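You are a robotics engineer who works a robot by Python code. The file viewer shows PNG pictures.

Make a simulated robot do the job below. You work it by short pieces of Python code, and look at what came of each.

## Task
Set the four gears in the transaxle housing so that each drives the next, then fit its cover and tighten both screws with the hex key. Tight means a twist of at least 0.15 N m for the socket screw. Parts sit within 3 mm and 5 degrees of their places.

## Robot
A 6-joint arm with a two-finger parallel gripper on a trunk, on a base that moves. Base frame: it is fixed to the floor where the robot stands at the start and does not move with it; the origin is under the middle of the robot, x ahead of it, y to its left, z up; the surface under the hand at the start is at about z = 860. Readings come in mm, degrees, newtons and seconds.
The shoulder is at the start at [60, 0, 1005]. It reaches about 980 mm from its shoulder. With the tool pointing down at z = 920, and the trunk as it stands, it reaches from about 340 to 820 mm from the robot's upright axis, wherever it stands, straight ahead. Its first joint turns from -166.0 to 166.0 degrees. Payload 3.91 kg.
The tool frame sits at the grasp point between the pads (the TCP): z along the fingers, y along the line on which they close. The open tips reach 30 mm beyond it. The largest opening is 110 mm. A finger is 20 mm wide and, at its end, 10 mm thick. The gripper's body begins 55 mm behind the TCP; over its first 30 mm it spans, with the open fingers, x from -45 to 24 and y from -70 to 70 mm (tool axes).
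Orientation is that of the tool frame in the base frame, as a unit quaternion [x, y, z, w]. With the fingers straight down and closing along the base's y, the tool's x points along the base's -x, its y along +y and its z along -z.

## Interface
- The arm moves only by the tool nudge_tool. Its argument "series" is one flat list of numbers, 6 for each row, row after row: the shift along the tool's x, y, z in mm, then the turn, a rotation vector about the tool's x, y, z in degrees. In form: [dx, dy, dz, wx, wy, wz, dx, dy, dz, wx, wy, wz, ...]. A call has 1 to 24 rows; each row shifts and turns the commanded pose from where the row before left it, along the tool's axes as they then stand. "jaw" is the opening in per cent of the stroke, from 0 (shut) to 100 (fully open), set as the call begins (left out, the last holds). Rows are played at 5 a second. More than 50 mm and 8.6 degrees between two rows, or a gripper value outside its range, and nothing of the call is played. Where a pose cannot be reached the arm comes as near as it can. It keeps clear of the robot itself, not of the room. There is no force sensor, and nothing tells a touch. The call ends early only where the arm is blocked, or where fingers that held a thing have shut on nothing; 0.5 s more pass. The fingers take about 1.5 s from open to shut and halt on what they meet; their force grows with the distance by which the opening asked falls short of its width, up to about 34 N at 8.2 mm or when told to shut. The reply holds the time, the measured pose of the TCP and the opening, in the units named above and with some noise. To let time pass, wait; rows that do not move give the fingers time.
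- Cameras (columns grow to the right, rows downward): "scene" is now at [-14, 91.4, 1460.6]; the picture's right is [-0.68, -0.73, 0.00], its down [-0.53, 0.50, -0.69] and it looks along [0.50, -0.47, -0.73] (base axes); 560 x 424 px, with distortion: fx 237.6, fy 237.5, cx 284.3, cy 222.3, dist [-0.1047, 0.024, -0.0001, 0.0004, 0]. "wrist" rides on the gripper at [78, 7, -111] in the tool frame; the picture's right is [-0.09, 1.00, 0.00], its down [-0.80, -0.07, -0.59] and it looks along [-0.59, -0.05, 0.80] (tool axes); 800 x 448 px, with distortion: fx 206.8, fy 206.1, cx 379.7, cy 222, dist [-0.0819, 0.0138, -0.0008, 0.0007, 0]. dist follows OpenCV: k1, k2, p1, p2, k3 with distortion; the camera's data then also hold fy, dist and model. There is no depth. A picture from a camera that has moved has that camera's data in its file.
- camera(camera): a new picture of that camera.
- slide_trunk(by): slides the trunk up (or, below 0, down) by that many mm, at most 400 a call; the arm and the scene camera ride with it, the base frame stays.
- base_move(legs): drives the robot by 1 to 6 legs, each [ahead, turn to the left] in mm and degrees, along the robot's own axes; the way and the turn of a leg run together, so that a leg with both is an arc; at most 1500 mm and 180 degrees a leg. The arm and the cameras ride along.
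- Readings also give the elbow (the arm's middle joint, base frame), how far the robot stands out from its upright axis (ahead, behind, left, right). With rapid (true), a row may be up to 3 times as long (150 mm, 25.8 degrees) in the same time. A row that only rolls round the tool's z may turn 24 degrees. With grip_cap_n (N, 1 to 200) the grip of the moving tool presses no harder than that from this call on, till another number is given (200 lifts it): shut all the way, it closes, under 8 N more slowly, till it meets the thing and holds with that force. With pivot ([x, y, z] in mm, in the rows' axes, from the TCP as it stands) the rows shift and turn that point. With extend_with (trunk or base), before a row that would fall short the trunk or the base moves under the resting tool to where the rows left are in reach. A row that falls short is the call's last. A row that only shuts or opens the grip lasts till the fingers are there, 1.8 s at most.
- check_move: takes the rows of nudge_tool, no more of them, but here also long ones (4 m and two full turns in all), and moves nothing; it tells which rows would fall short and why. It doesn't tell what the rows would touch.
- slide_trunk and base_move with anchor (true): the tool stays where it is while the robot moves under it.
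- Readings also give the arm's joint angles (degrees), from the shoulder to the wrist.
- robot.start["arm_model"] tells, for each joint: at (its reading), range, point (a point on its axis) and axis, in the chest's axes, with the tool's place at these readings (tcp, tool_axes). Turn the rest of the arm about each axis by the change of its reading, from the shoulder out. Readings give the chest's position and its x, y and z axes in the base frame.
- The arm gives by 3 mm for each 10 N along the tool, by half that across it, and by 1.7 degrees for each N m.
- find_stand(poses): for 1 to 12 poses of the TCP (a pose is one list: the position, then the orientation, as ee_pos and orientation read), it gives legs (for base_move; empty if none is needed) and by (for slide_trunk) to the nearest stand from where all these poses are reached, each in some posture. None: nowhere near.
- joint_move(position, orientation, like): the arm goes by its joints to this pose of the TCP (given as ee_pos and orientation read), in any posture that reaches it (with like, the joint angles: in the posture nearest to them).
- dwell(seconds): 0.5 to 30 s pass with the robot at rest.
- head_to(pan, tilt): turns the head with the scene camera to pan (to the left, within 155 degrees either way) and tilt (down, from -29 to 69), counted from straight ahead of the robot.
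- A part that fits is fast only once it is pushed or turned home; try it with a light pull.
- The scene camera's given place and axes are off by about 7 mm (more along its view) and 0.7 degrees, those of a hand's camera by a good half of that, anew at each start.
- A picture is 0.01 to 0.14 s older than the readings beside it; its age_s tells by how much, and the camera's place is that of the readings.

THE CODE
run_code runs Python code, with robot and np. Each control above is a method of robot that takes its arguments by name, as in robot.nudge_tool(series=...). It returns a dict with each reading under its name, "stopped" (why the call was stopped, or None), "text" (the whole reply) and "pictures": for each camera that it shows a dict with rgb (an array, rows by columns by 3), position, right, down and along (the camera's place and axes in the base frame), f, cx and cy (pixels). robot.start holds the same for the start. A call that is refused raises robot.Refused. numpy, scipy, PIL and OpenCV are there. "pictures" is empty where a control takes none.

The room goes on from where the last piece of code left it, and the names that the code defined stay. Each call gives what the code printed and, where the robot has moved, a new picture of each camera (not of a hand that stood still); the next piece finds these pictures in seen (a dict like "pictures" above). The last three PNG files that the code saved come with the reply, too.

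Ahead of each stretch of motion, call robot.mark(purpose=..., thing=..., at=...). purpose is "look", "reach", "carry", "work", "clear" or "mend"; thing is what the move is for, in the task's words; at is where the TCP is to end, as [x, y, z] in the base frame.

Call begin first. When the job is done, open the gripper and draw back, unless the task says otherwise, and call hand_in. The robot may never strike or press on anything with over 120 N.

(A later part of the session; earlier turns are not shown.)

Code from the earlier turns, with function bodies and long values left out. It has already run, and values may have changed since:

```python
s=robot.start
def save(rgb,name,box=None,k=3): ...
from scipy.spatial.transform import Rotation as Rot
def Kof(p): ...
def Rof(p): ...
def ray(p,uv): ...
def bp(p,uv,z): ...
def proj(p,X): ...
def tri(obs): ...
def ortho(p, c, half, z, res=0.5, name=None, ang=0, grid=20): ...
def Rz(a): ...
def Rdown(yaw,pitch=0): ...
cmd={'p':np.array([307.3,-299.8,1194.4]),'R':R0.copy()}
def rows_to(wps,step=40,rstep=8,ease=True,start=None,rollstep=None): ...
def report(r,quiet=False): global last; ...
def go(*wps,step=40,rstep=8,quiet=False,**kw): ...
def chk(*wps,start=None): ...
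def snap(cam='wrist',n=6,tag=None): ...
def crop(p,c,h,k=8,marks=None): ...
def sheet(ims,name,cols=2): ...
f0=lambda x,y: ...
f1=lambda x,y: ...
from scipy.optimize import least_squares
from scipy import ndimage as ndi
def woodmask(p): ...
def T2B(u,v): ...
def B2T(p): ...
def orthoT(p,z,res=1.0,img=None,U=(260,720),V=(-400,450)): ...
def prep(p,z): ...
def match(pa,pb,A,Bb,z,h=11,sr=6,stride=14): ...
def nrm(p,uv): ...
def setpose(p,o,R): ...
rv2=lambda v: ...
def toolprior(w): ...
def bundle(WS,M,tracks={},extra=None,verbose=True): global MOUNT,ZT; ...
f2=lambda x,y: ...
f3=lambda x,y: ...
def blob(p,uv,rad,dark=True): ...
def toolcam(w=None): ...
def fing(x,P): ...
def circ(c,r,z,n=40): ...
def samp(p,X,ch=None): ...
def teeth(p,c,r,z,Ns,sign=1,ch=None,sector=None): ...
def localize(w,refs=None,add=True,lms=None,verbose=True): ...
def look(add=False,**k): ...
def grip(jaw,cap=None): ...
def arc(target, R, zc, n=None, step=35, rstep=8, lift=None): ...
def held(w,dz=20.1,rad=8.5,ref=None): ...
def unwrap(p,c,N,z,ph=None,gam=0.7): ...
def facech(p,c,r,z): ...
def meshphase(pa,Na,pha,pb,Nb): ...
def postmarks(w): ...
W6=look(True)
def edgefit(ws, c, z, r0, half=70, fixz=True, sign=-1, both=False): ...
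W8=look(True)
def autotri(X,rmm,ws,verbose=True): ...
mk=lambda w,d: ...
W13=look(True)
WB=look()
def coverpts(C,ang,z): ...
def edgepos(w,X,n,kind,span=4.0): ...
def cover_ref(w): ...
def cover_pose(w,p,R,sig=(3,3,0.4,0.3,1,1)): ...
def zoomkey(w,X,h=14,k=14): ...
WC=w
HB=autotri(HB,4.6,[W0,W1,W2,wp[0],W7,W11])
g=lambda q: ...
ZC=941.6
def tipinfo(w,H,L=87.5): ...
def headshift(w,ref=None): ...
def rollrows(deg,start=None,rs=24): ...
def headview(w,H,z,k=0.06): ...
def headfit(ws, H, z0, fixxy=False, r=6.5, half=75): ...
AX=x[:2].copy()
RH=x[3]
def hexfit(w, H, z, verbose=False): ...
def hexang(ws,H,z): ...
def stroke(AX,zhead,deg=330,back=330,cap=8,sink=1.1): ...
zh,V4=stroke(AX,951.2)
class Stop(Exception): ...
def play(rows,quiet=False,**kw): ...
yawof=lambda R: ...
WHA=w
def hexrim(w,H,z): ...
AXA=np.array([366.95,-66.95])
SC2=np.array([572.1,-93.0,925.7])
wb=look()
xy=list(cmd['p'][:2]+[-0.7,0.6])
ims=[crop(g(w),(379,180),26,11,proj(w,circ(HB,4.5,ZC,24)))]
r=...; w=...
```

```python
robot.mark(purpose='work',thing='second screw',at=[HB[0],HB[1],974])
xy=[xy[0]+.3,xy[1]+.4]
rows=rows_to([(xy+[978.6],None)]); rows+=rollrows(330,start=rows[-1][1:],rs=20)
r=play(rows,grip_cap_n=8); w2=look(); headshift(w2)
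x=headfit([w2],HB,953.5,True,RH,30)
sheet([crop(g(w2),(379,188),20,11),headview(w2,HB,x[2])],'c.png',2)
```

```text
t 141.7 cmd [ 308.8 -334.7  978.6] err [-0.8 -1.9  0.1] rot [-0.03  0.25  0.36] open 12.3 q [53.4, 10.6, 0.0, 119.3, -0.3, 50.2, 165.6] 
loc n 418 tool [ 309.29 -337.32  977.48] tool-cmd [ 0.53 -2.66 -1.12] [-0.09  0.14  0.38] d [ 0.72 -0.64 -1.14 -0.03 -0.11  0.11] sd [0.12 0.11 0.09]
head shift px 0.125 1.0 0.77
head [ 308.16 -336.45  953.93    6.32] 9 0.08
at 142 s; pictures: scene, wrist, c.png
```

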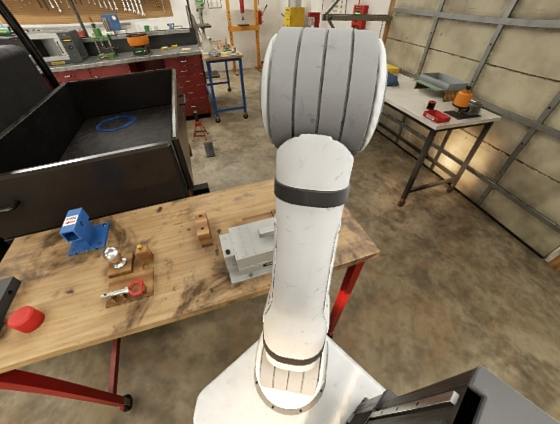

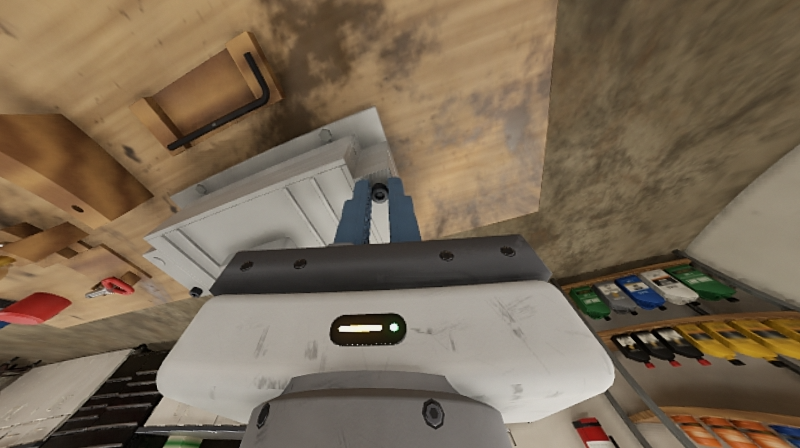

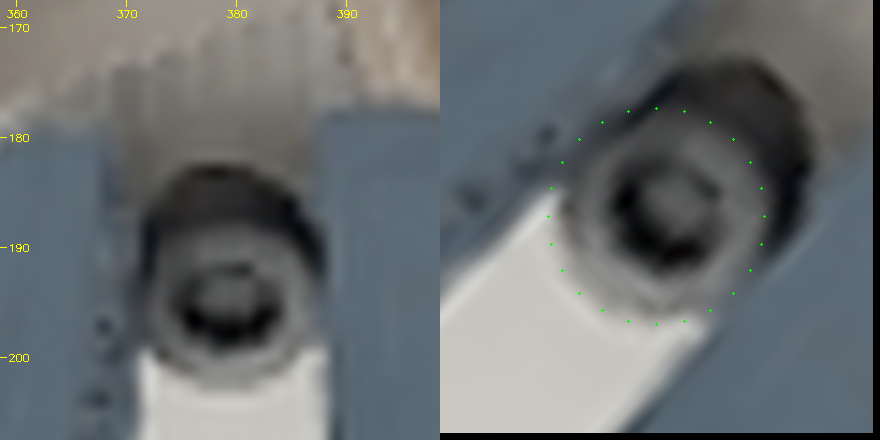

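```python
def stroke(AX,zhead,deg=330,back=330,cap=8,sink=1.1,zoff=24.5):
    zg=zhead+zoff
    rows=rollrows(-back,rs=20); rows+=rows_to([(xy+[zg],None)],start=rows[-1][1:])
    play(rows); va=look(); headfit([va],AX,zhead,True,RH,70); hexang([va],AX,zhead)
    grip(0,cap); wa=look(verbose=False)
    rows=rows_to([(xy+[zg-sink],None)]); rows+=rollrows(deg,start=rows[-1][1:],rs=20)
    play(rows); wb=look()
    grip(21); vb=look()
    x=headfit([vb],AX,zhead-sink,True,RH,70); hexang([wb,vb],AX,x[2])
    sheet([crop(g(q),(379,190),17,12) for q in (va,wa,wb,vb)]+[headview(q,AX,z,0.064) for q,z in ((va,zhead),(wa,zhead),(wb,x[2]),(vb,x[2]))],'c.png',4)
    return x[2],(va,wa,wb,vb)
grip(21); v0=look(); headfit([v0],HB,953.5,True,RH,70)
AXB=HB[:2].copy(); xy=[308.4,-334.6]
zh,B2=stroke(AXB,953.7)
```

```text
t 142.2 cmd [ 308.8 -334.7  978.6] err [ 1.9 -0.9 -0.9] rot [-0.07  0.15  0.21] open 23.2 q [53.1, 10.6, 0.0, 119.4, -0.4, 50.1, 165.9] 
loc n 402 tool [ 310.8  -335.73  977.  ] tool-cmd [ 2.04 -1.08 -1.6 ] [-0.13  0.17  0.15] d [ 0.36 -0.51 -0.6  -0.06  0.02 -0.02] sd [0.12 0.1  0.09]
head [ 308.15 -336.46  953.83    6.32] 19 0.21
t 146.0 cmd [ 308.4 -334.6  978.2] err [-0.2 -0.2 -0.7] rot [-0.13 -0.19  0.1 ] open 23.2 q [53.5, 10.4, 0.0, 119.7, 0.1, 49.8, -164.8] 
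loc n 858 tool [ 308.37 -336.39  977.39] tool-cmd [-0.03 -1.79 -0.81] [-0.24 -0.21  0.25] d [ 0.38 -0.88 -0.09 -0.06 -0.06  0.04] sd [0.1  0.11 0.17]
head [ 308.14 -336.45  953.53    6.32] 19 0.18
hex corner [(17.8, 0.11)] -> 17.8
t 147.4 cmd [ 308.4 -334.6  978.2] err [-0.7 -0.6 -1.2] rot [-0.13 -0.19  0.19] open 12.8 q [53.5, 10.4, 0.0, 119.7, -0.1, 49.8, -164.7] 
t 151.4 cmd [ 308.4 -334.6  977.1] err [ 0.2 -2.  -1.2] rot [-0.07  0.15 -0.01] open 12.4 q [53.5, 10.6, 0.0, 119.6, -0.2, 49.9, 165.6] 
loc n 411 tool [ 308.26 -336.75  975.65] tool-cmd [-0.14 -2.15 -1.45] [-0.03  0.03  0.07] d [ 0.4  -0.1  -0.22  0.02 -0.07  0.05] sd [0.12 0.1  0.09]
t 152.2 cmd [ 308.4 -334.6  977.1] err [ 1.5 -0.1  0.1] rot [-0.07  0.15 -0.01] open 22.5 q [53.4, 10.5, 0.0, 119.5, -0.2, 50.0, 165.8] 
loc n 399 tool [ 309.33 -335.99  976.63] tool-cmd [ 0.93 -1.39 -0.47] [-0.06  0.09 -0.07] d [-0.41 -0.87 -0.86  0.03 -0.07  0.  ] sd [0.12 0.11 0.09]
head [ 308.16 -336.46  952.52    6.32] 19 0.08
hex corner [(43.3, 0.06), (51.5, 0.14)] -> 49.2
at 152 s; pictures: scene, wrist, c.png
```

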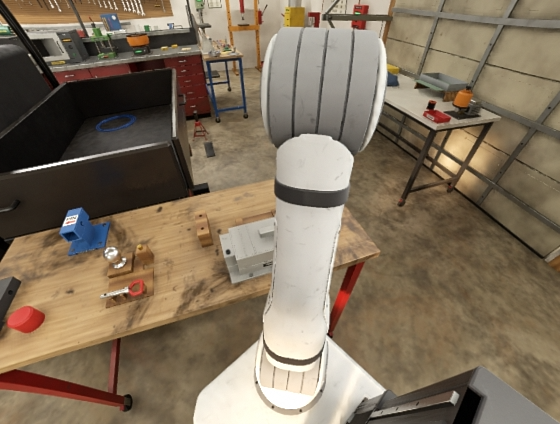

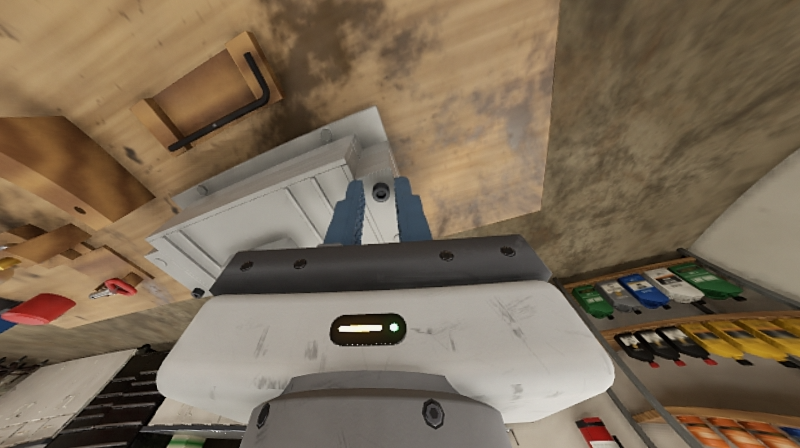

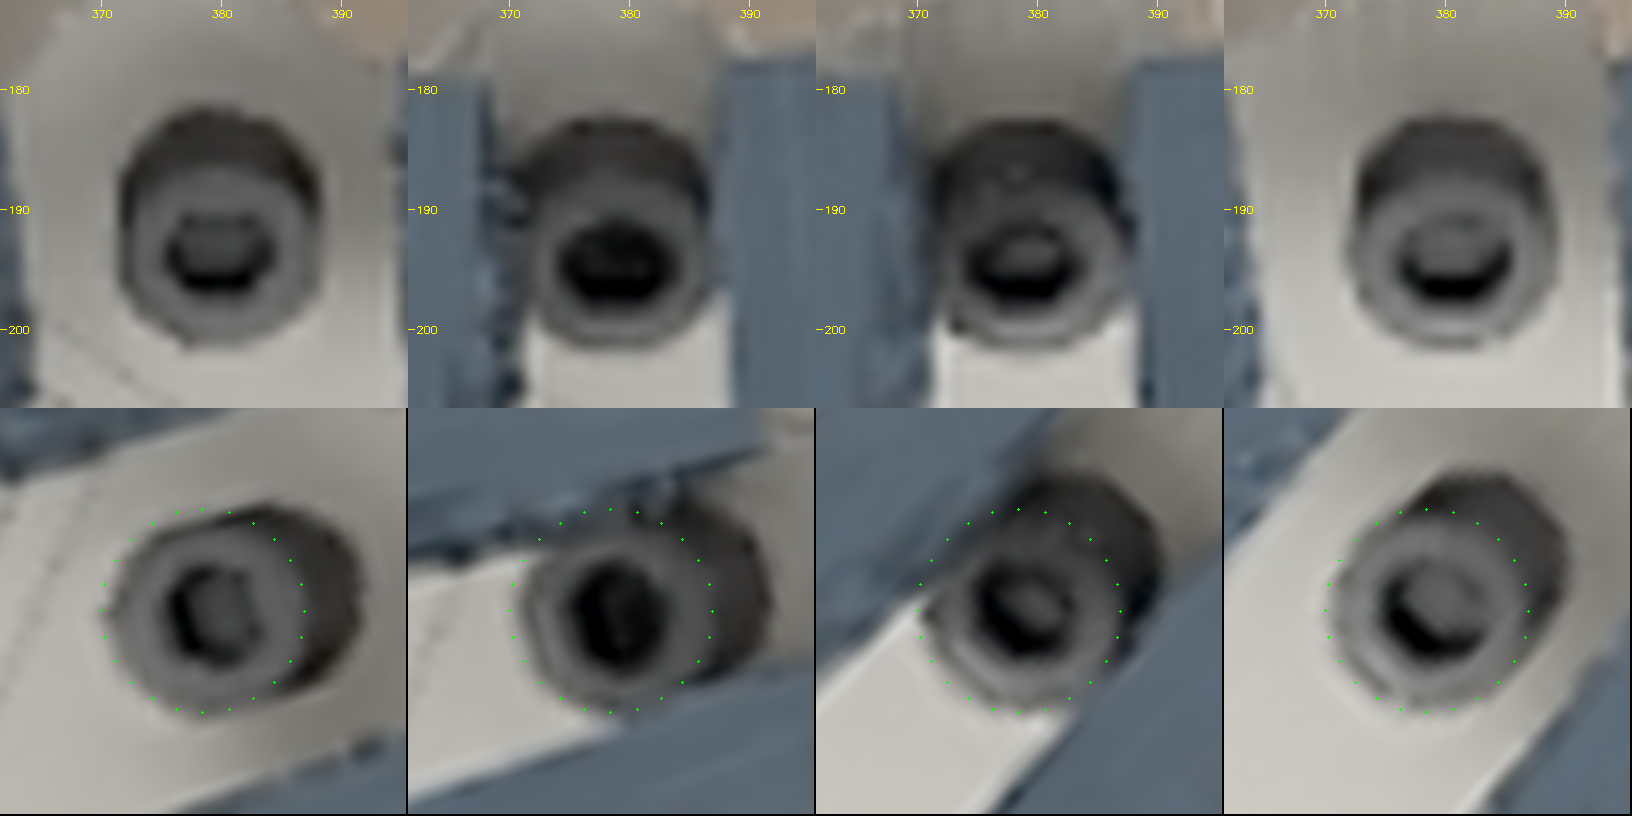

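```python
zh,B3=stroke(AXB,952.4)
zh,B4=stroke(AXB,951.3,zoff=25)
```

```text
t 156.0 cmd [ 308.4 -334.6  976.9] err [ 0.4  0.5 -0.5] rot [-0.09  0.06  0.35] open 22.5 q [53.4, 10.4, 0.0, 119.6, 0.1, 50.0, -164.7] 
loc n 840 tool [ 308.81 -335.7   976.73] tool-cmd [ 0.41 -1.1  -0.17] [-0.06 -0.07  0.31] d [ 0.5  -0.85  0.63 -0.06 -0.08 -0.01] sd [0.1  0.11 0.16]
head [ 308.14 -336.45  952.24    6.32] 19 0.21
hex corner [(13.2, 0.05)] -> 13.2
t 157.2 cmd [ 308.4 -334.6  976.9] err [-1.8 -1.3 -0.1] rot [-0.03  0.16  0.35] open 12.6 q [53.4, 10.4, 0.0, 119.7, -0.2, 49.9, -164.6] 
t 161.3 cmd [ 308.4 -334.6  975.8] err [-1.  -2.6 -0.2] rot [-0.4  -0.1  -0.15] open 12.4 q [53.5, 10.5, 0.0, 119.9, -0.2, 49.2, 165.8] 
loc n 415 tool [ 308.71 -337.02  974.81] tool-cmd [ 0.31 -2.42 -0.99] [-0.42 -0.21 -0.09] d [ 0.59 -0.06 -0.27 -0.01 -0.09  0.02] sd [0.12 0.1  0.09]
t 161.9 cmd [ 308.4 -334.6  975.8] err [-0.4 -0.5 -1.7] rot [ 0.25  0.03 -0.01] open 23.7 q [53.6, 10.6, 0.0, 119.8, 0.2, 49.7, 165.3] 
loc n 381 tool [ 308.17 -335.65  974.12] tool-cmd [-0.23 -1.05 -1.68] [ 0.22 -0.12 -0.06] d [ 0.14 -0.41 -0.05 -0.   -0.06 -0.06] sd [0.12 0.1  0.09]
head [ 308.15 -336.46  951.34    6.32] 19 0.17
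hex corner [(52.1, 0.06), (36.5, 0.03)] -> 47.2
t 165.8 cmd [ 308.4 -334.6  976.3] err [ 0.6 -0.4 -0.8] rot [-0.29 -0.22  0.19] open 23.7 q [53.4, 10.4, 0.0, 119.8, -0.1, 49.4, -164.6] 
loc n 847 tool [ 309.05 -336.03  975.58] tool-cmd [ 0.65 -1.43 -0.72] [-0.38 -0.19  0.27] d [ 0.54 -0.71 -0.14 -0.06 -0.03  0.05] sd [0.09 0.11 0.16]
head [ 308.15 -336.45  950.8     6.32] 19 0.17
hex corner [(35.5, 0.07)] -> 35.5
t 167.2 cmd [ 308.4 -334.6  976.3] err [-0.9 -1.3 -0.6] rot [-0.35  0.1   0.35] open 12.2 q [53.4, 10.5, 0.0, 119.8, -0.3, 49.5, -164.4] 
t 171.3 cmd [ 308.4 -334.6  975.2] err [-1.7 -1.6 -1.3] rot [-0.07  0.15 -0.01] open 12.2 q [53.4, 10.7, 0.0, 119.7, -0.4, 49.6, 166.0] 
loc n 413 tool [ 308.19 -336.58  974.11] tool-cmd [-0.21 -1.98 -1.09] [-0.17  0.14 -0.13] d [ 0.85 -0.44 -0.57 -0.04 -0.06 -0.03] sd [0.11 0.1  0.09]
t 171.9 cmd [ 308.4 -334.6  975.2] err [ 0.3 -0.7  1. ] rot [0.18 0.18 0.1 ] open 23.1 q [53.5, 10.7, 0.0, 119.6, 0.2, 49.8, 165.3] 
loc n 400 tool [ 309.05 -336.23  974.89] tool-cmd [ 0.65 -1.63 -0.31] [ 0.18 -0.08  0.06] d [ 0.67 -0.82 -0.7   0.   -0.13 -0.04] sd [0.12 0.1  0.09]
head [ 308.16 -336.46  950.19    6.32] 19 0.16
hex corner [(26.0, 0.08), (40.6, 0.04)] -> 30.8
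at 172 s; pictures: scene, wrist, c.png
```

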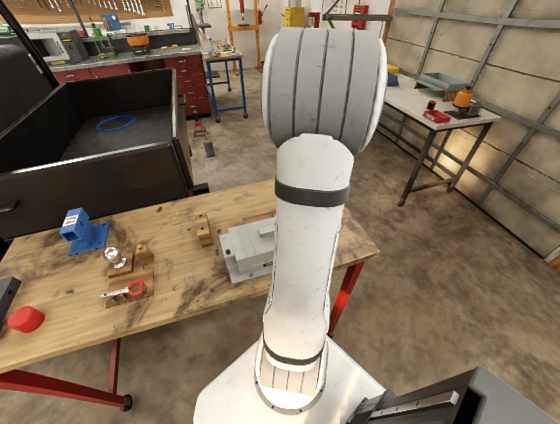

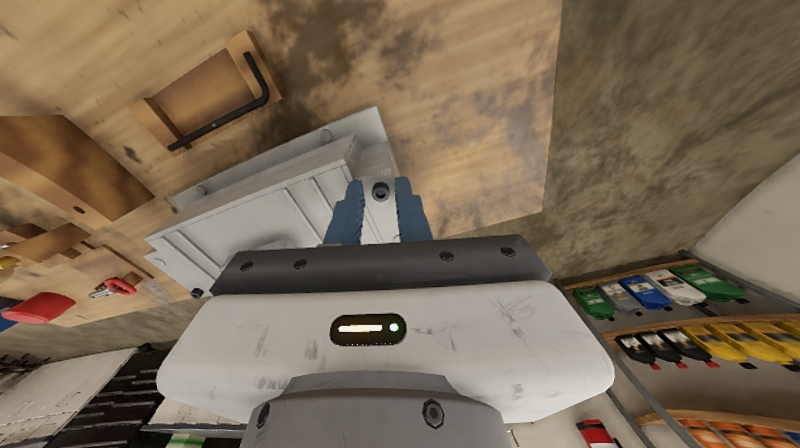

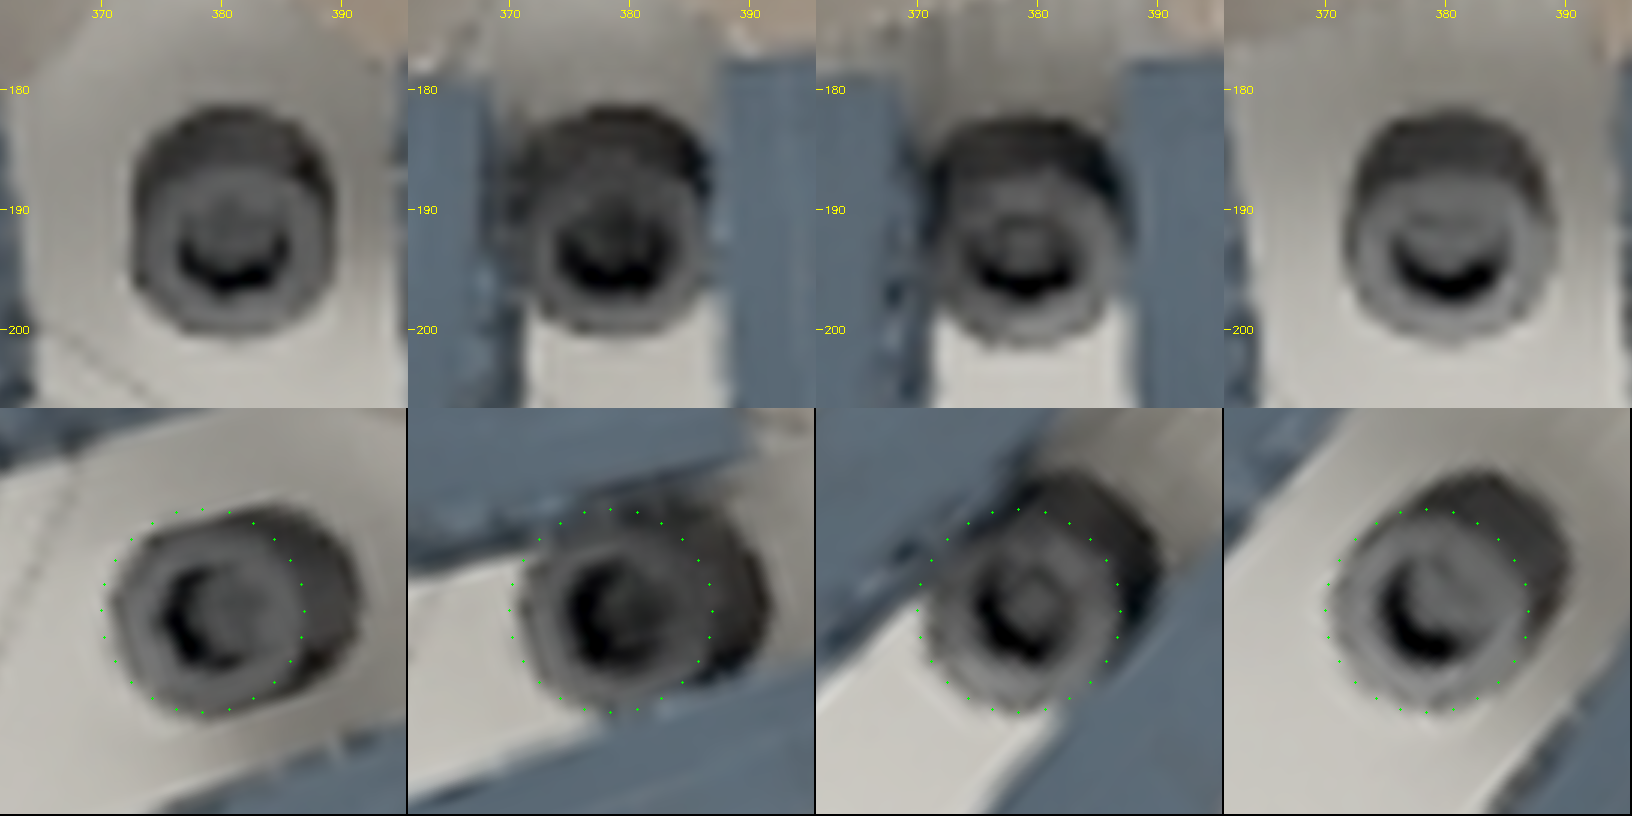

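```python
tc=toolcam()
for nm,uv in dict(darkTL=(235,250),darkTR=(520,234),darkBL=(210,290),darkBR=(557,275),whiteL=(157,378),whiteR=(615,370),whiteTL=(210,298),whiteTR=(560,284),whiteBL=(165,397),whiteBR=(612,387),flangeL=(265,392),flangeR=(452,380)).items():
    d=ray(tc,uv)[0]; print(nm,[(tc['position']+d*(x-tc['position'][0])/d[0]).round(0) for x in (24,15,0)])
AM=s['arm_model']; JI=[0,1,3,4,5,6]
AP=np.array(AM['point']); AA=np.array(AM['axis']); AT=np.array(AM['at']); RG=np.array(AM['range'])
def fk(q,chest=(-0.5,0,1005)):
    R=np.eye(3); t=np.zeros(3); pts=[]
    for j in JI:
        pts.append(R@AP[j]+t); Rj=rv2(AA[j]/np.linalg.norm(AA[j])*(q[j]-AT[j])); t=t+R@(AP[j]-Rj@AP[j]); R=R@Rj
    return R@np.array(AM['tcp'])+t+chest,R@np.array(AM['tool_axes']).T,np.array(pts)+chest
def ik(p,R,q0,chest=(-0.5,0,1005)):
    def f(x):
        q=np.zeros(7); q[JI]=x; pp,RR,_=fk(q,chest); return np.r_[pp-p,3*Rot.from_matrix(RR@R.T).as_rotvec(degrees=True)]
    so=least_squares(f,np.array(q0,float)[JI],xtol=1e-6); q=np.zeros(7); q[JI]=so.x
    return q,np.linalg.norm(so.fun),min((q-RG[:,0])[JI].min(),(RG[:,1]-q)[JI].min())
print(fk(last['joint angles'])[0],last['ee_pos'])
def Rside(h,tilt=0):
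    z=np.array([np.cos(np.radians(h)),np.sin(np.radians(h)),0]); y=np.array([0,0,1.]); return np.c_[np.cross(y,z),y,z]@rv2([tilt,0,0])
def keypose(S,h,d=60,zt=946,tilt=0):
    R=Rside(h,tilt); return np.r_[S[:2],zt+37]-R@[d,0,22],R
for nm,S,hs,q0 in (('A',AXA,range(-40,-150,-15),[-20,0,0,130,90,90,0]),('B',AXB,range(70,-50,-15),[70,20,0,110,-90,90,0])):
    for dz in (0,170):
        print(nm,'trunk',dz)
        for h in hs:
            p,R=keypose(S,h); q,e,m=ik(p,R,q0,(-0.5,0,1005+dz)); print('  ',h,q.round(0),round(e,1),round(m),'wrist uv',B2T(p-205*R[:,2]).round(0))
```

```text
darkTL [array([ 24., -54., -55.]), array([ 15., -65., -45.]), array([  0., -83., -29.])]
darkTR [array([ 24.,  54., -56.]), array([ 15.,  62., -46.]), array([  0.,  75., -30.])]
darkBL [array([ 24., -52., -74.]), array([ 15., -63., -67.]), array([  0., -81., -56.])]
darkBR [array([ 24.,  55., -75.]), array([ 15.,  63., -68.]), array([  0.,  77., -57.])]
whiteL [array([ 24., -49., -99.]), array([ 15., -59., -97.]), array([  0., -76., -93.])]
whiteR [array([ 24.,  51., -99.]), array([ 15.,  59., -97.]), array([  0.,  72., -93.])]
whiteTL [array([ 24., -50., -77.]), array([ 15., -60., -71.]), array([  0., -77., -61.])]
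whiteTR [array([ 24.,  54., -78.]), array([ 15.,  62., -72.]), array([  0.,  76., -62.])]
whiteBL [array([  24.,  -44., -102.]), array([  15.,  -53., -101.]), array([  0., -68., -98.])]
whiteBR [array([  24.,   48., -101.]), array([  15.,   56., -100.]), array([  0.,  68., -97.])]
flangeL [array([  24.,  -21., -100.]), array([ 15., -26., -98.]), array([  0., -34., -95.])]
flangeR [array([ 24.,  18., -98.]), array([ 15.,  20., -96.]), array([  0.,  23., -92.])]
[ 308.29319737 -335.4792093   975.7564156 ] [308.7, -335.3, 976.2]
A trunk 0
   -40 [-199.  -42.    0.  206.   60.   98.  284.] 0.0 -112 wrist uv [128.  93.]
   -55 [ 147. -171.    0.  169.   92.   90.   93.] 0.0 -87 wrist uv [137. 154.]
   -70 [-36.  24.   0. 159. 106. 271.  93.] 0.0 -156 wrist uv [162. 210.]
   -85 [-34.  26.   0. 150. 119. 268.  86.] 0.0 -153 wrist uv [200. 258.]
   -100 [-30.  29.   0. 140. 130. 263.  81.] 0.0 -148 wrist uv [249. 294.]
   -115 [-25.  32.   0. 131. 139. 257.  79.] 0.0 -142 wrist uv [306. 316.]
   -130 [ -20.   35.    0.  123.  -32.  109. -101.] 0.0 6 wrist uv [367. 323.]
   -145 [ -14.   38.    0.  116.  -23.  114. -100.] 0.0 1 wrist uv [428. 314.]
A trunk 170
   -40 [ -19. -147.    0.  224.   98.  -60.  -15.] 0.0 -77 wrist uv [128.  93.]
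   -55 [ -33. -159.    0.  228.   91.  -89.  -21.] 0.0 -81 wrist uv [137. 154.]
   -70 [-36.  64.   0. 148. 104. 278. 121.] 0.0 -163 wrist uv [162. 210.]
   -85 [-34.  60.   0. 140. 118. 279. 107.] 0.0 -164 wrist uv [200. 258.]
   -100 [-30.  58.   0. 132. -50.  84. -82.] 0.0 15 wrist uv [249. 294.]
   -115 [-25.  58.   0. 124. -40.  89. -89.] 0.0 23 wrist uv [306. 316.]
   -130 [-20.  59.   0. 116. -30.  94. -93.] 0.0 21 wrist uv [367. 323.]
   -145 [-14.  60.   0. 109. -22. 100. -94.] 0.0 15 wrist uv [428. 314.]
B trunk 0
   70 [ 68.  51.   0.  86.  51. 121. -58.] 0.0 -6 wrist uv [ 494. -404.]
   55 [ 73.  47.   0.  94.  58. 113. -58.] 0.0 2 wrist uv [ 434. -416.]
   40 [ 78.  44.   0. 103.  66. 105. -59.] 0.0 10 wrist uv [ 373. -412.]
   25 [ 82.  39.   0. 112.  75.  98. -63.] 0.0 17 wrist uv [ 315. -393.]
   10 [  85.   35.    0.  123. -275.   92.  292.] 0.0 -120 wrist uv [ 264. -359.]
   -5 [  87.   31.    0.  133. -263.   88.  286.] 0.0 -114 wrist uv [ 223. -313.]
   -20 [  87.   28.    0.  143. -248.   86.  -81.] 0.0 -84 wrist uv [ 196. -258.]
   -35 [  84.   25.    0.  153. -229.   88.  -88.] 0.0 -65 wrist uv [ 184. -198.]
B trunk 170
   70 [ 68.  70.   0.  79.  46. 113. -68.] 0.0 2 wrist uv [ 494. -404.]
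   55 [ 73.  67.   0.  87.  55. 106. -69.] 0.0 9 wrist uv [ 434. -416.]
   40 [ 78.  64.   0.  96.  64.  99. -72.] 0.0 16 wrist uv [ 373. -412.]
   25 [ 82.  61.   0. 105.  73.  94. -77.] 0.0 21 wrist uv [ 315. -393.]
   10 [  85.   59.    0.  115. -275.   91.  276.] 0.0 -111 wrist uv [ 264. -359.]
   -5 [  87.   58.    0.  125. -262.   90.  267.] 0.0 -98 wrist uv [ 223. -313.]
   -20 [  87.   58.    0.  134. -248.   95.  258.] 0.0 -86 wrist uv [ 196. -258.]
   -35 [  84.   61.    0.  142. -231.  105. -108.] 0.0 -67 wrist uv [ 184. -198.]
at 172 s; pictures: none, as the robot has not moved
```

```python
zh,B5=stroke(AXB,950.1,deg=255,cap=6,sink=0.4,zoff=25.5)
robot.mark(purpose='reach',thing='hex key',at=[448.7,-244.7,896])
r=go((xy+[985],Rdown(-128),6),([378.5,-290,984.5],Rdown(38)),rstep=8.5)
w=look(); WHB=w
cB,HEXB=hexrim(WHB,AXB,949.6)
uv=proj(w,np.r_[AXB,949.6])
sheet([crop(g(w),uv,22,14),headview(w,AXB,949.6,0.042)],'h.png',2)
```

```text
t 175.6 cmd [ 308.4 -334.6  975.6] err [-0.2  0.  -0.8] rot [-0.03  0.16  0.35] open 23.1 q [53.3, 10.6, 0.0, 119.7, -0.3, 49.7, -164.4] 
loc n 848 tool [ 309.08 -335.7   975.25] tool-cmd [ 0.68 -1.1  -0.35] [-0.22  0.12  0.32] d [ 0.86 -1.23  0.07 -0.11 -0.08  0.  ] sd [0.1  0.11 0.16]
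head [ 308.14 -336.46  950.14    6.32] 19 0.23
hex corner [(12.3, 0.1)] -> 12.3
t 176.8 cmd [ 308.4 -334.6  975.6] err [-0.8 -0.9 -0.3] rot [0.06 0.09 0.35] open 12.6 q [53.5, 10.7, 0.0, 119.7, -0.2, 49.7, -164.6] 
t 180.1 cmd [ 308.4 -334.6  975.2] err [ 0.  -0.3 -0.8] rot [ 0.07  0.14 -0.25] open 12.6 q [53.3, 10.7, 0.0, 119.7, -0.1, 49.6, 91.0] 
loc n 211 tool [ 309.86 -335.2   975.02] tool-cmd [ 1.46 -0.6  -0.18] [ 0.04  0.1  -0.26] d [ 1.05 -0.2  -0.24  0.01 -0.02 -0.01] sd [0.14 0.18 0.29]
t 180.7 cmd [ 308.4 -334.6  975.2] err [ 0.  -0.3 -1. ] rot [0.11 0.04 0.25] open 23.5 q [53.3, 10.7, 0.0, 119.7, -0.1, 49.6, 90.6] 
loc n 211 tool [ 309.73 -335.37  973.92] tool-cmd [ 1.33 -0.77 -1.28] [ 0.02 -0.01  0.22] d [ 0.07 -0.45  0.17 -0.02 -0.01 -0.03] sd [0.14 0.18 0.29]
head [ 308.16 -336.46  950.24    6.32] 19 0.12
hex corner [(57.1, 0.07), (4.2, 0.15)] -> 1.9
t 185.5 cmd [ 378.5 -290.   984.5] err [-0.3 -0.5  0.3] rot [-0.18 -0.18  0.43] open 23.5 q [42.3, 11.5, 0.0, 116.7, -0.1, 51.6, -80.6] 
loc n 490 tool [ 378.68 -291.17  984.79] tool-cmd [ 0.18 -1.17  0.29] [-0.21 -0.07  0.31] d [ 0.05 -0.53  0.14  0.    0.02 -0.04] sd [0.14 0.15 0.25]
centre [ 307.95 -336.16] mean r 3.72 amp 0.038 corner 25.8
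hex corner [(33.1, 0.06)] -> 33.1
at 186 s; pictures: scene, wrist, c.png, h.png
```

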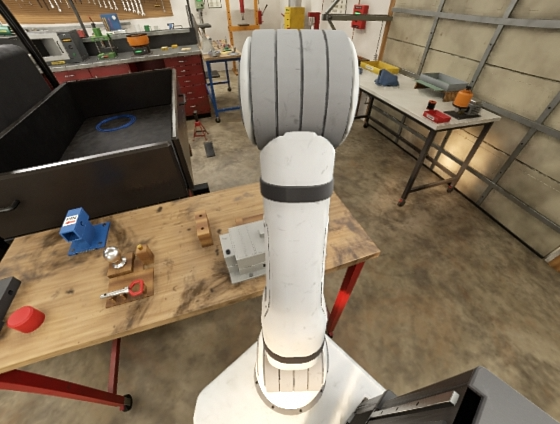

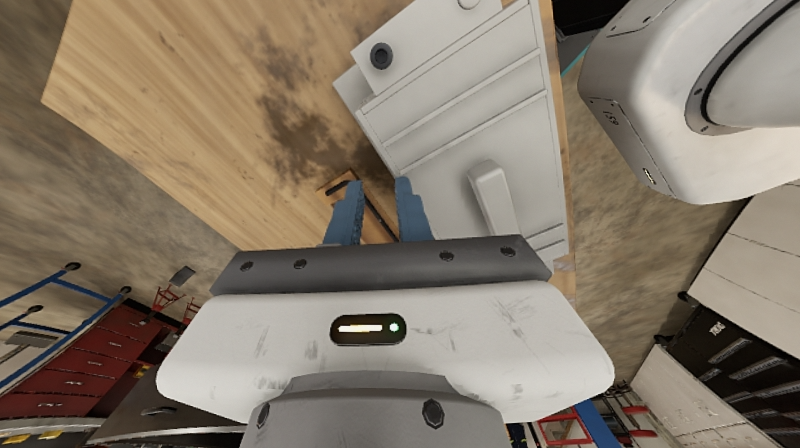

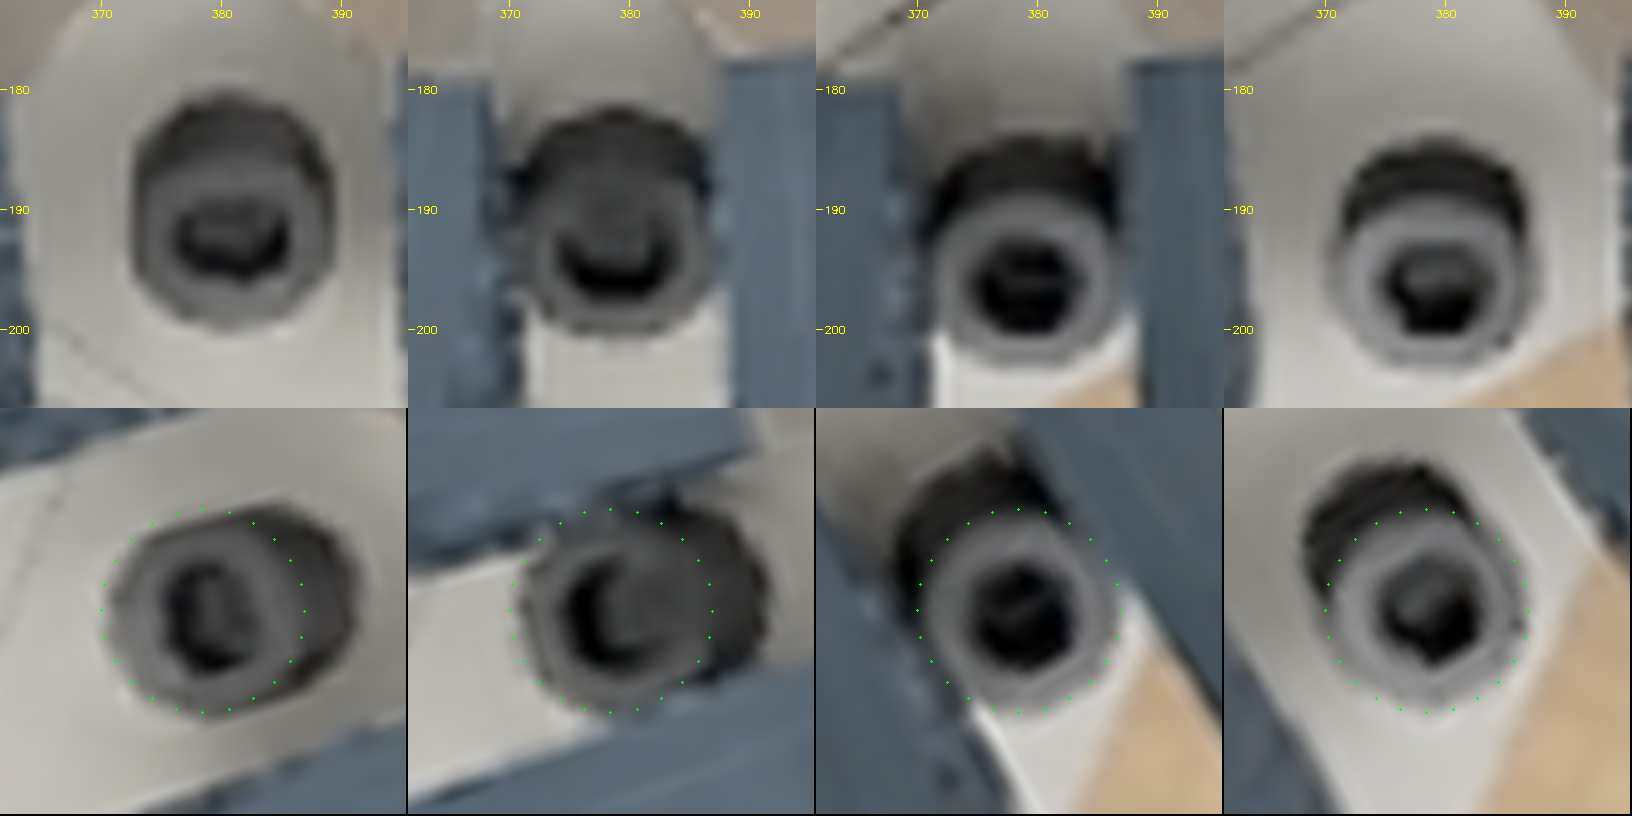

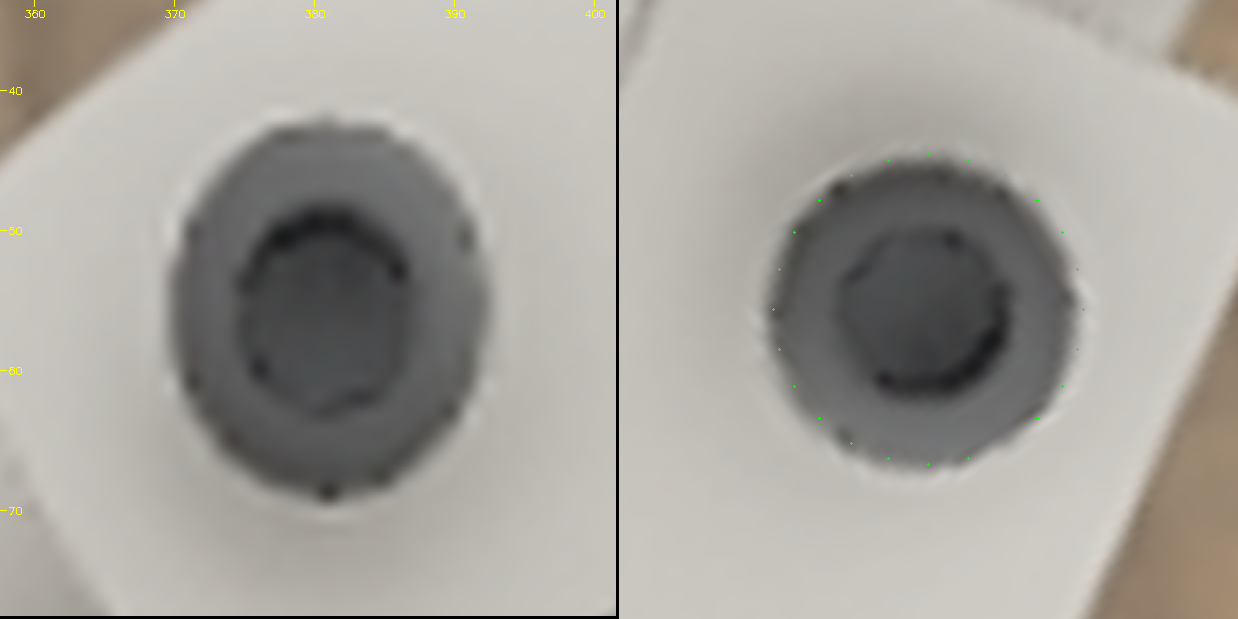

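```python
r=go(([415,-266.5,981],Rdown(53),25),([440,-250,962],Rdown(62),20),([448.7,-244.2,925],Rdown(64.8),20))
w=look(True); WK=w
def linepts(w,A,B,fr,span=7):
    A,B=np.array(A,float),np.array(B,float); d=(B-A)/np.linalg.norm(B-A); out=[]
    for f in fr:
        X=A+(B-A)*f; n=np.cross(d,X-w['position']); n/=np.linalg.norm(n); t=np.arange(-span,span,0.05)
        v=np.mean([samp(w,X+d*e+t[:,None]*n) for e in(-1.5,0,1.5)],0); gr=np.gradient(ndi.gaussian_filter1d(v,5)); a,b=gr.argmin(),gr.argmax()
        if 4.5<t[b]-t[a]<8.5: out.append((X+n*(t[a]+t[b])/2,t[b]-t[a],n))
    return out
def linefit(ws,A,B,frs,verbose=True):
    A,B=np.array(A,float),np.array(B,float); d=(B-A)/np.linalg.norm(B-A); e1=np.cross(d,[0,0,1.]); e1/=np.linalg.norm(e1); e2=np.cross(e1,d); rows=[];rhs=[]
    for w,fr in zip(ws,frs):
        P=linepts(w,A,B,fr)
        if verbose and P: print('  view elev',round(np.degrees(np.arccos(abs(P[0][2][2])))),'width',np.median([p[1] for p in P]).round(2),len(P))
        for X,wd,n in P:
            f=(X-A)@d/np.linalg.norm(B-A); rows.append([(1-f)*n@e1,(1-f)*n@e2,f*n@e1,f*n@e2]); rhs.append(n@(X-A))
    x=least_squares(lambda x:np.array(rows)@x-rhs,np.zeros(4),loss='cauchy',f_scale=0.3).x
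    return A+x[0]*e1+x[1]*e2,B+x[2]*e1+x[3]*e2
vs=[W8,W13,WC,V4[3],B4[3],B4[0],WK]
KB,KE=linefit(vs,[421,-303.5,873.5],[478.8,-180.7,873.5],[np.linspace(.12,.95,20)]*7); print(KB,KE,np.degrees(np.arctan2(*(KE-KB)[1::-1])))
a,b=linefit(vs,[421,-303.5,873.5],[454.8,-319.5,873.5],[np.linspace(.42,.88,8)]*7); print(a,b,np.degrees(np.arctan2(*(b-a)[1::-1])))
sheet([crop(g(WK),(370,160),80,6)],'c.png',1)
sheet([crop(g(q),proj(q,[450,-265,868]),85,5) for q in (WB,B4[3])],'k.png',2)
```

```text
t 187.2 cmd [ 448.7 -244.2  925. ] err [-0.7  0.2 -2.2] rot [-0.16  0.04 -0.12] open 23.5 q [32.1, 20.2, 0.0, 115.6, -0.1, 44.3, -96.6] 
loc n 405 tool [ 447.93 -244.33  923.45] tool-cmd [-0.77 -0.13 -1.55] [-0.12  0.12 -0.13] d [ 0.31 -0.11  0.55  0.02  0.05  0.01] sd [0.11 0.11 0.19]
  view elev 74 width 6.6 18
  view elev 78 width 6.62 12
  view elev 59 width 5.95 20
  view elev 69 width 6.45 1
  view elev 85 width 6.8 19
  view elev 79 width 6.65 17
  view elev 87 width 6.7 17
[ 422.12234887 -304.0282717   872.9366333 ] [ 480.29257516 -181.40253131  873.01170828] 64.62164364390568
  view elev 70 width 6.1 8
  view elev 50 width 6.12 8
  view elev 85 width 6.67 8
  view elev 44 width 6.55 8
  view elev 64 width 6.1 8
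  view elev 58 width 5.85 8
  view elev 87 width 6.77 8
[ 420.92052278 -303.66789563  872.79765151] [ 454.67173712 -319.77095534  872.86176519] -25.506300810588925
at 187 s; pictures: scene, wrist, c.png, k.png
```

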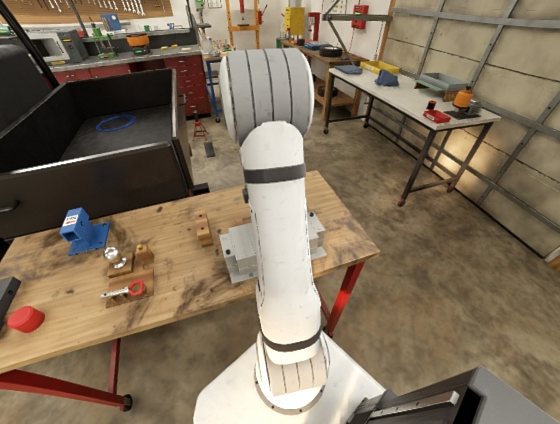

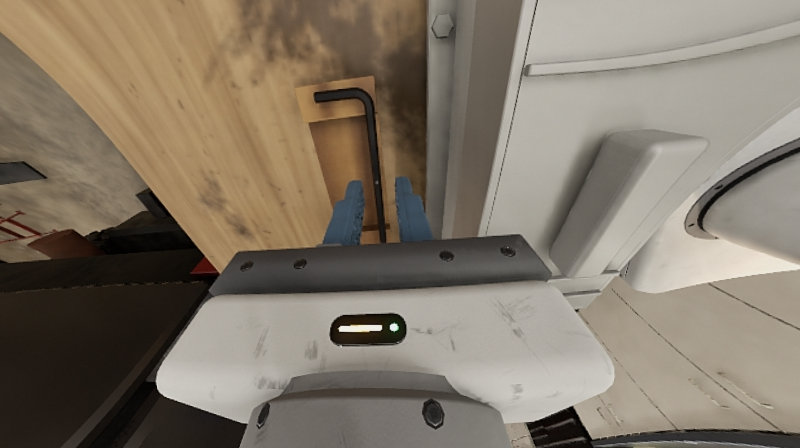

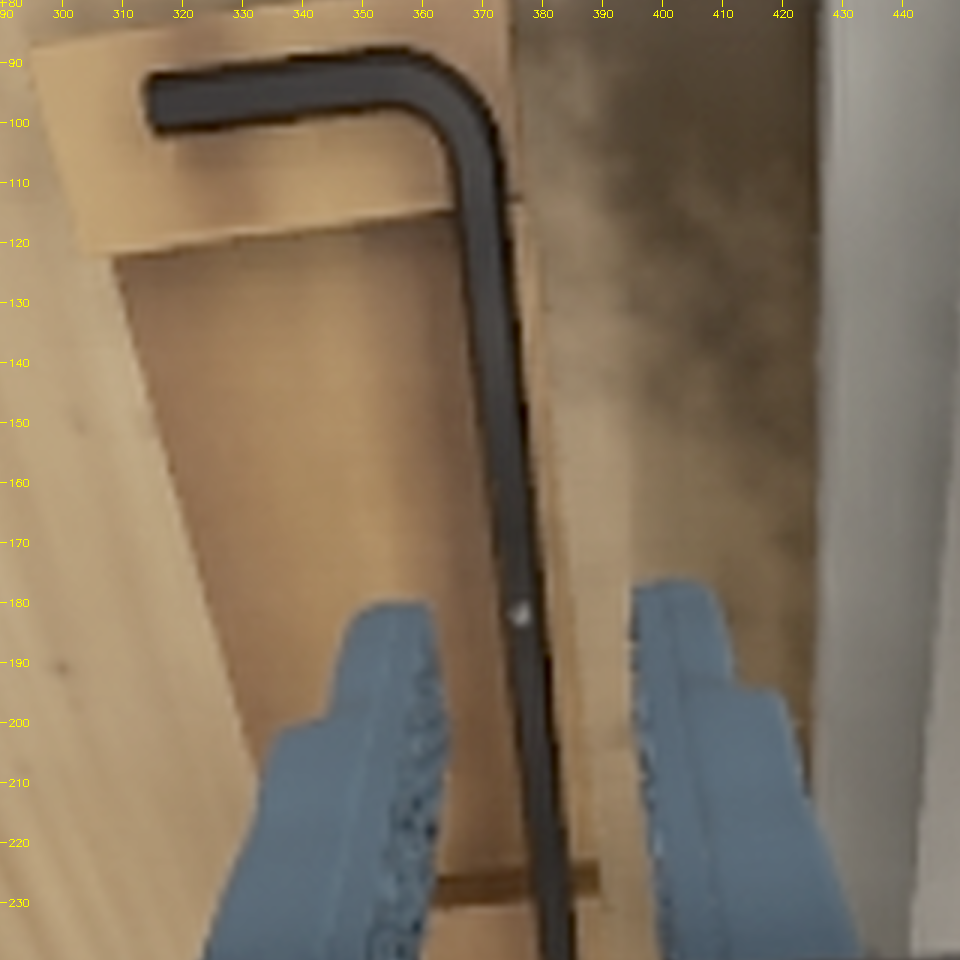

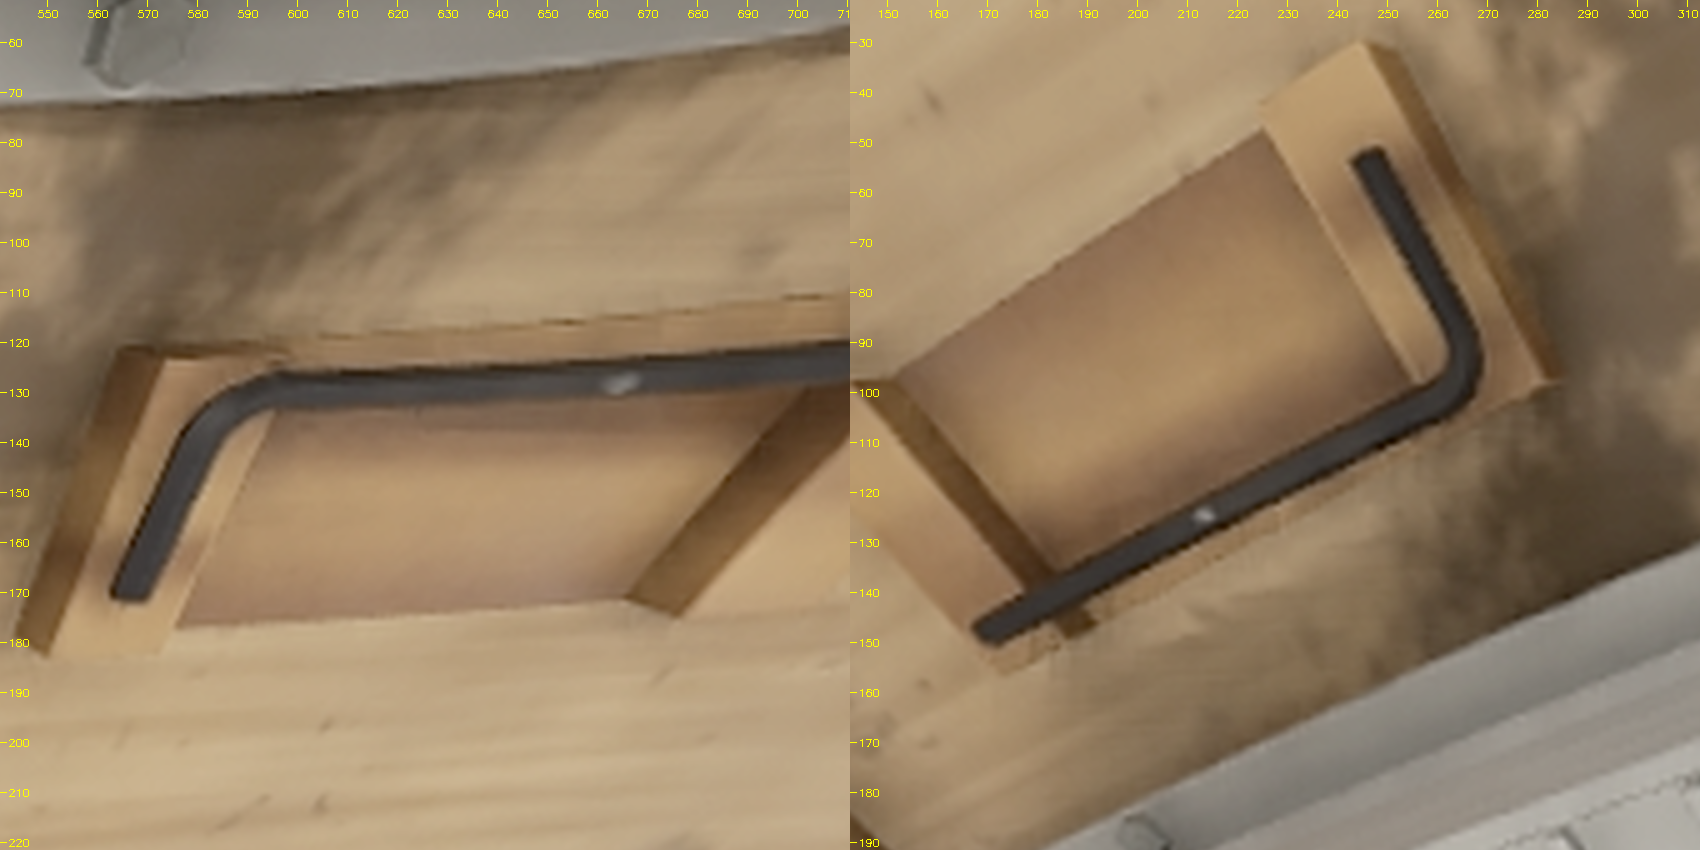

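```python
pl,e=tri([(WB,(665,171.2)),(B4[3],(151,97.5))]); print('plate',pl,e)
KC=np.array([422.05,-304.2,872.9]); KY=64.6; kd=np.array([np.cos(np.radians(KY)),np.sin(np.radians(KY)),0]); ks=np.array([kd[1],-kd[0],0])
print('short tip',(bp(WK,(314.3,97),872.9)-KC)@ks)
RK=Rdown(KY+0.1)@rv2([3,0,0]); depth=min(21,872.9-pl[2]) ; zin=31-min(10,872.9-pl[2]-2.0); print(zin)
PK=KC+62*kd-RK@[0,0,zin]; corr=np.array([.6,.2,1.3])
r=go((PK+corr+[0,0,10],RK,11),(PK+corr,None,5))
w=look(); print('key in tool',(w['tR'].T@(KC+62*kd-w['tp'])).round(2)); wa=w
r=grip(0,200)
w=look(); wb=w
def keymarks(w,C,d,sv,L=36.3): return proj(w,np.vstack([C+d*t for t in range(12,110,8)]+[C+sv*t for t in (12,18,24,30,L)]))
sheet([crop(g(q),(365,165),80,5,keymarks(q,KC,kd,ks)) for q in (wa,wb)],'c.png',2)
```

```text
plate [ 519.77059315 -210.17445674  857.90788514] [array([ 0.3, -0.2]), array([-0.1, -0.3])]
short tip 36.70095518734393
21
t 188.4 cmd [ 448.3 -247.5  895.2] err [-0.7  0.3  0.6] rot [ 0.01  0.   -0.21] open 23.5 q [32.7, 21.9, 0.0, 118.4, 0.6, 36.6, -97.8] 
loc n 465 tool [ 447.71 -248.36  895.99] tool-cmd [-0.54 -0.83  0.82] [-0.09  0.02 -0.15] d [ 0.14 -0.4   0.11 -0.04  0.05  0.05] sd [0.11 0.1  0.17]
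key in tool [-0.58  0.45 23.09]
t 189.1 cmd [ 448.3 -247.5  895.2] err [-0.7  0.3  0.4] rot [ 0.01  0.   -0.21] open 5.3 q [32.7, 22.0, 0.0, 118.4, 0.6, 36.6, -97.7] 
loc n 467 tool [ 447.78 -248.26  895.74] tool-cmd [-0.47 -0.73  0.56] [-0.09  0.02 -0.15] d [ 0.16 -0.35  0.06 -0.04  0.05  0.05] sd [0.11 0.1  0.17]
at 189 s; pictures: scene, wrist, c.png
```

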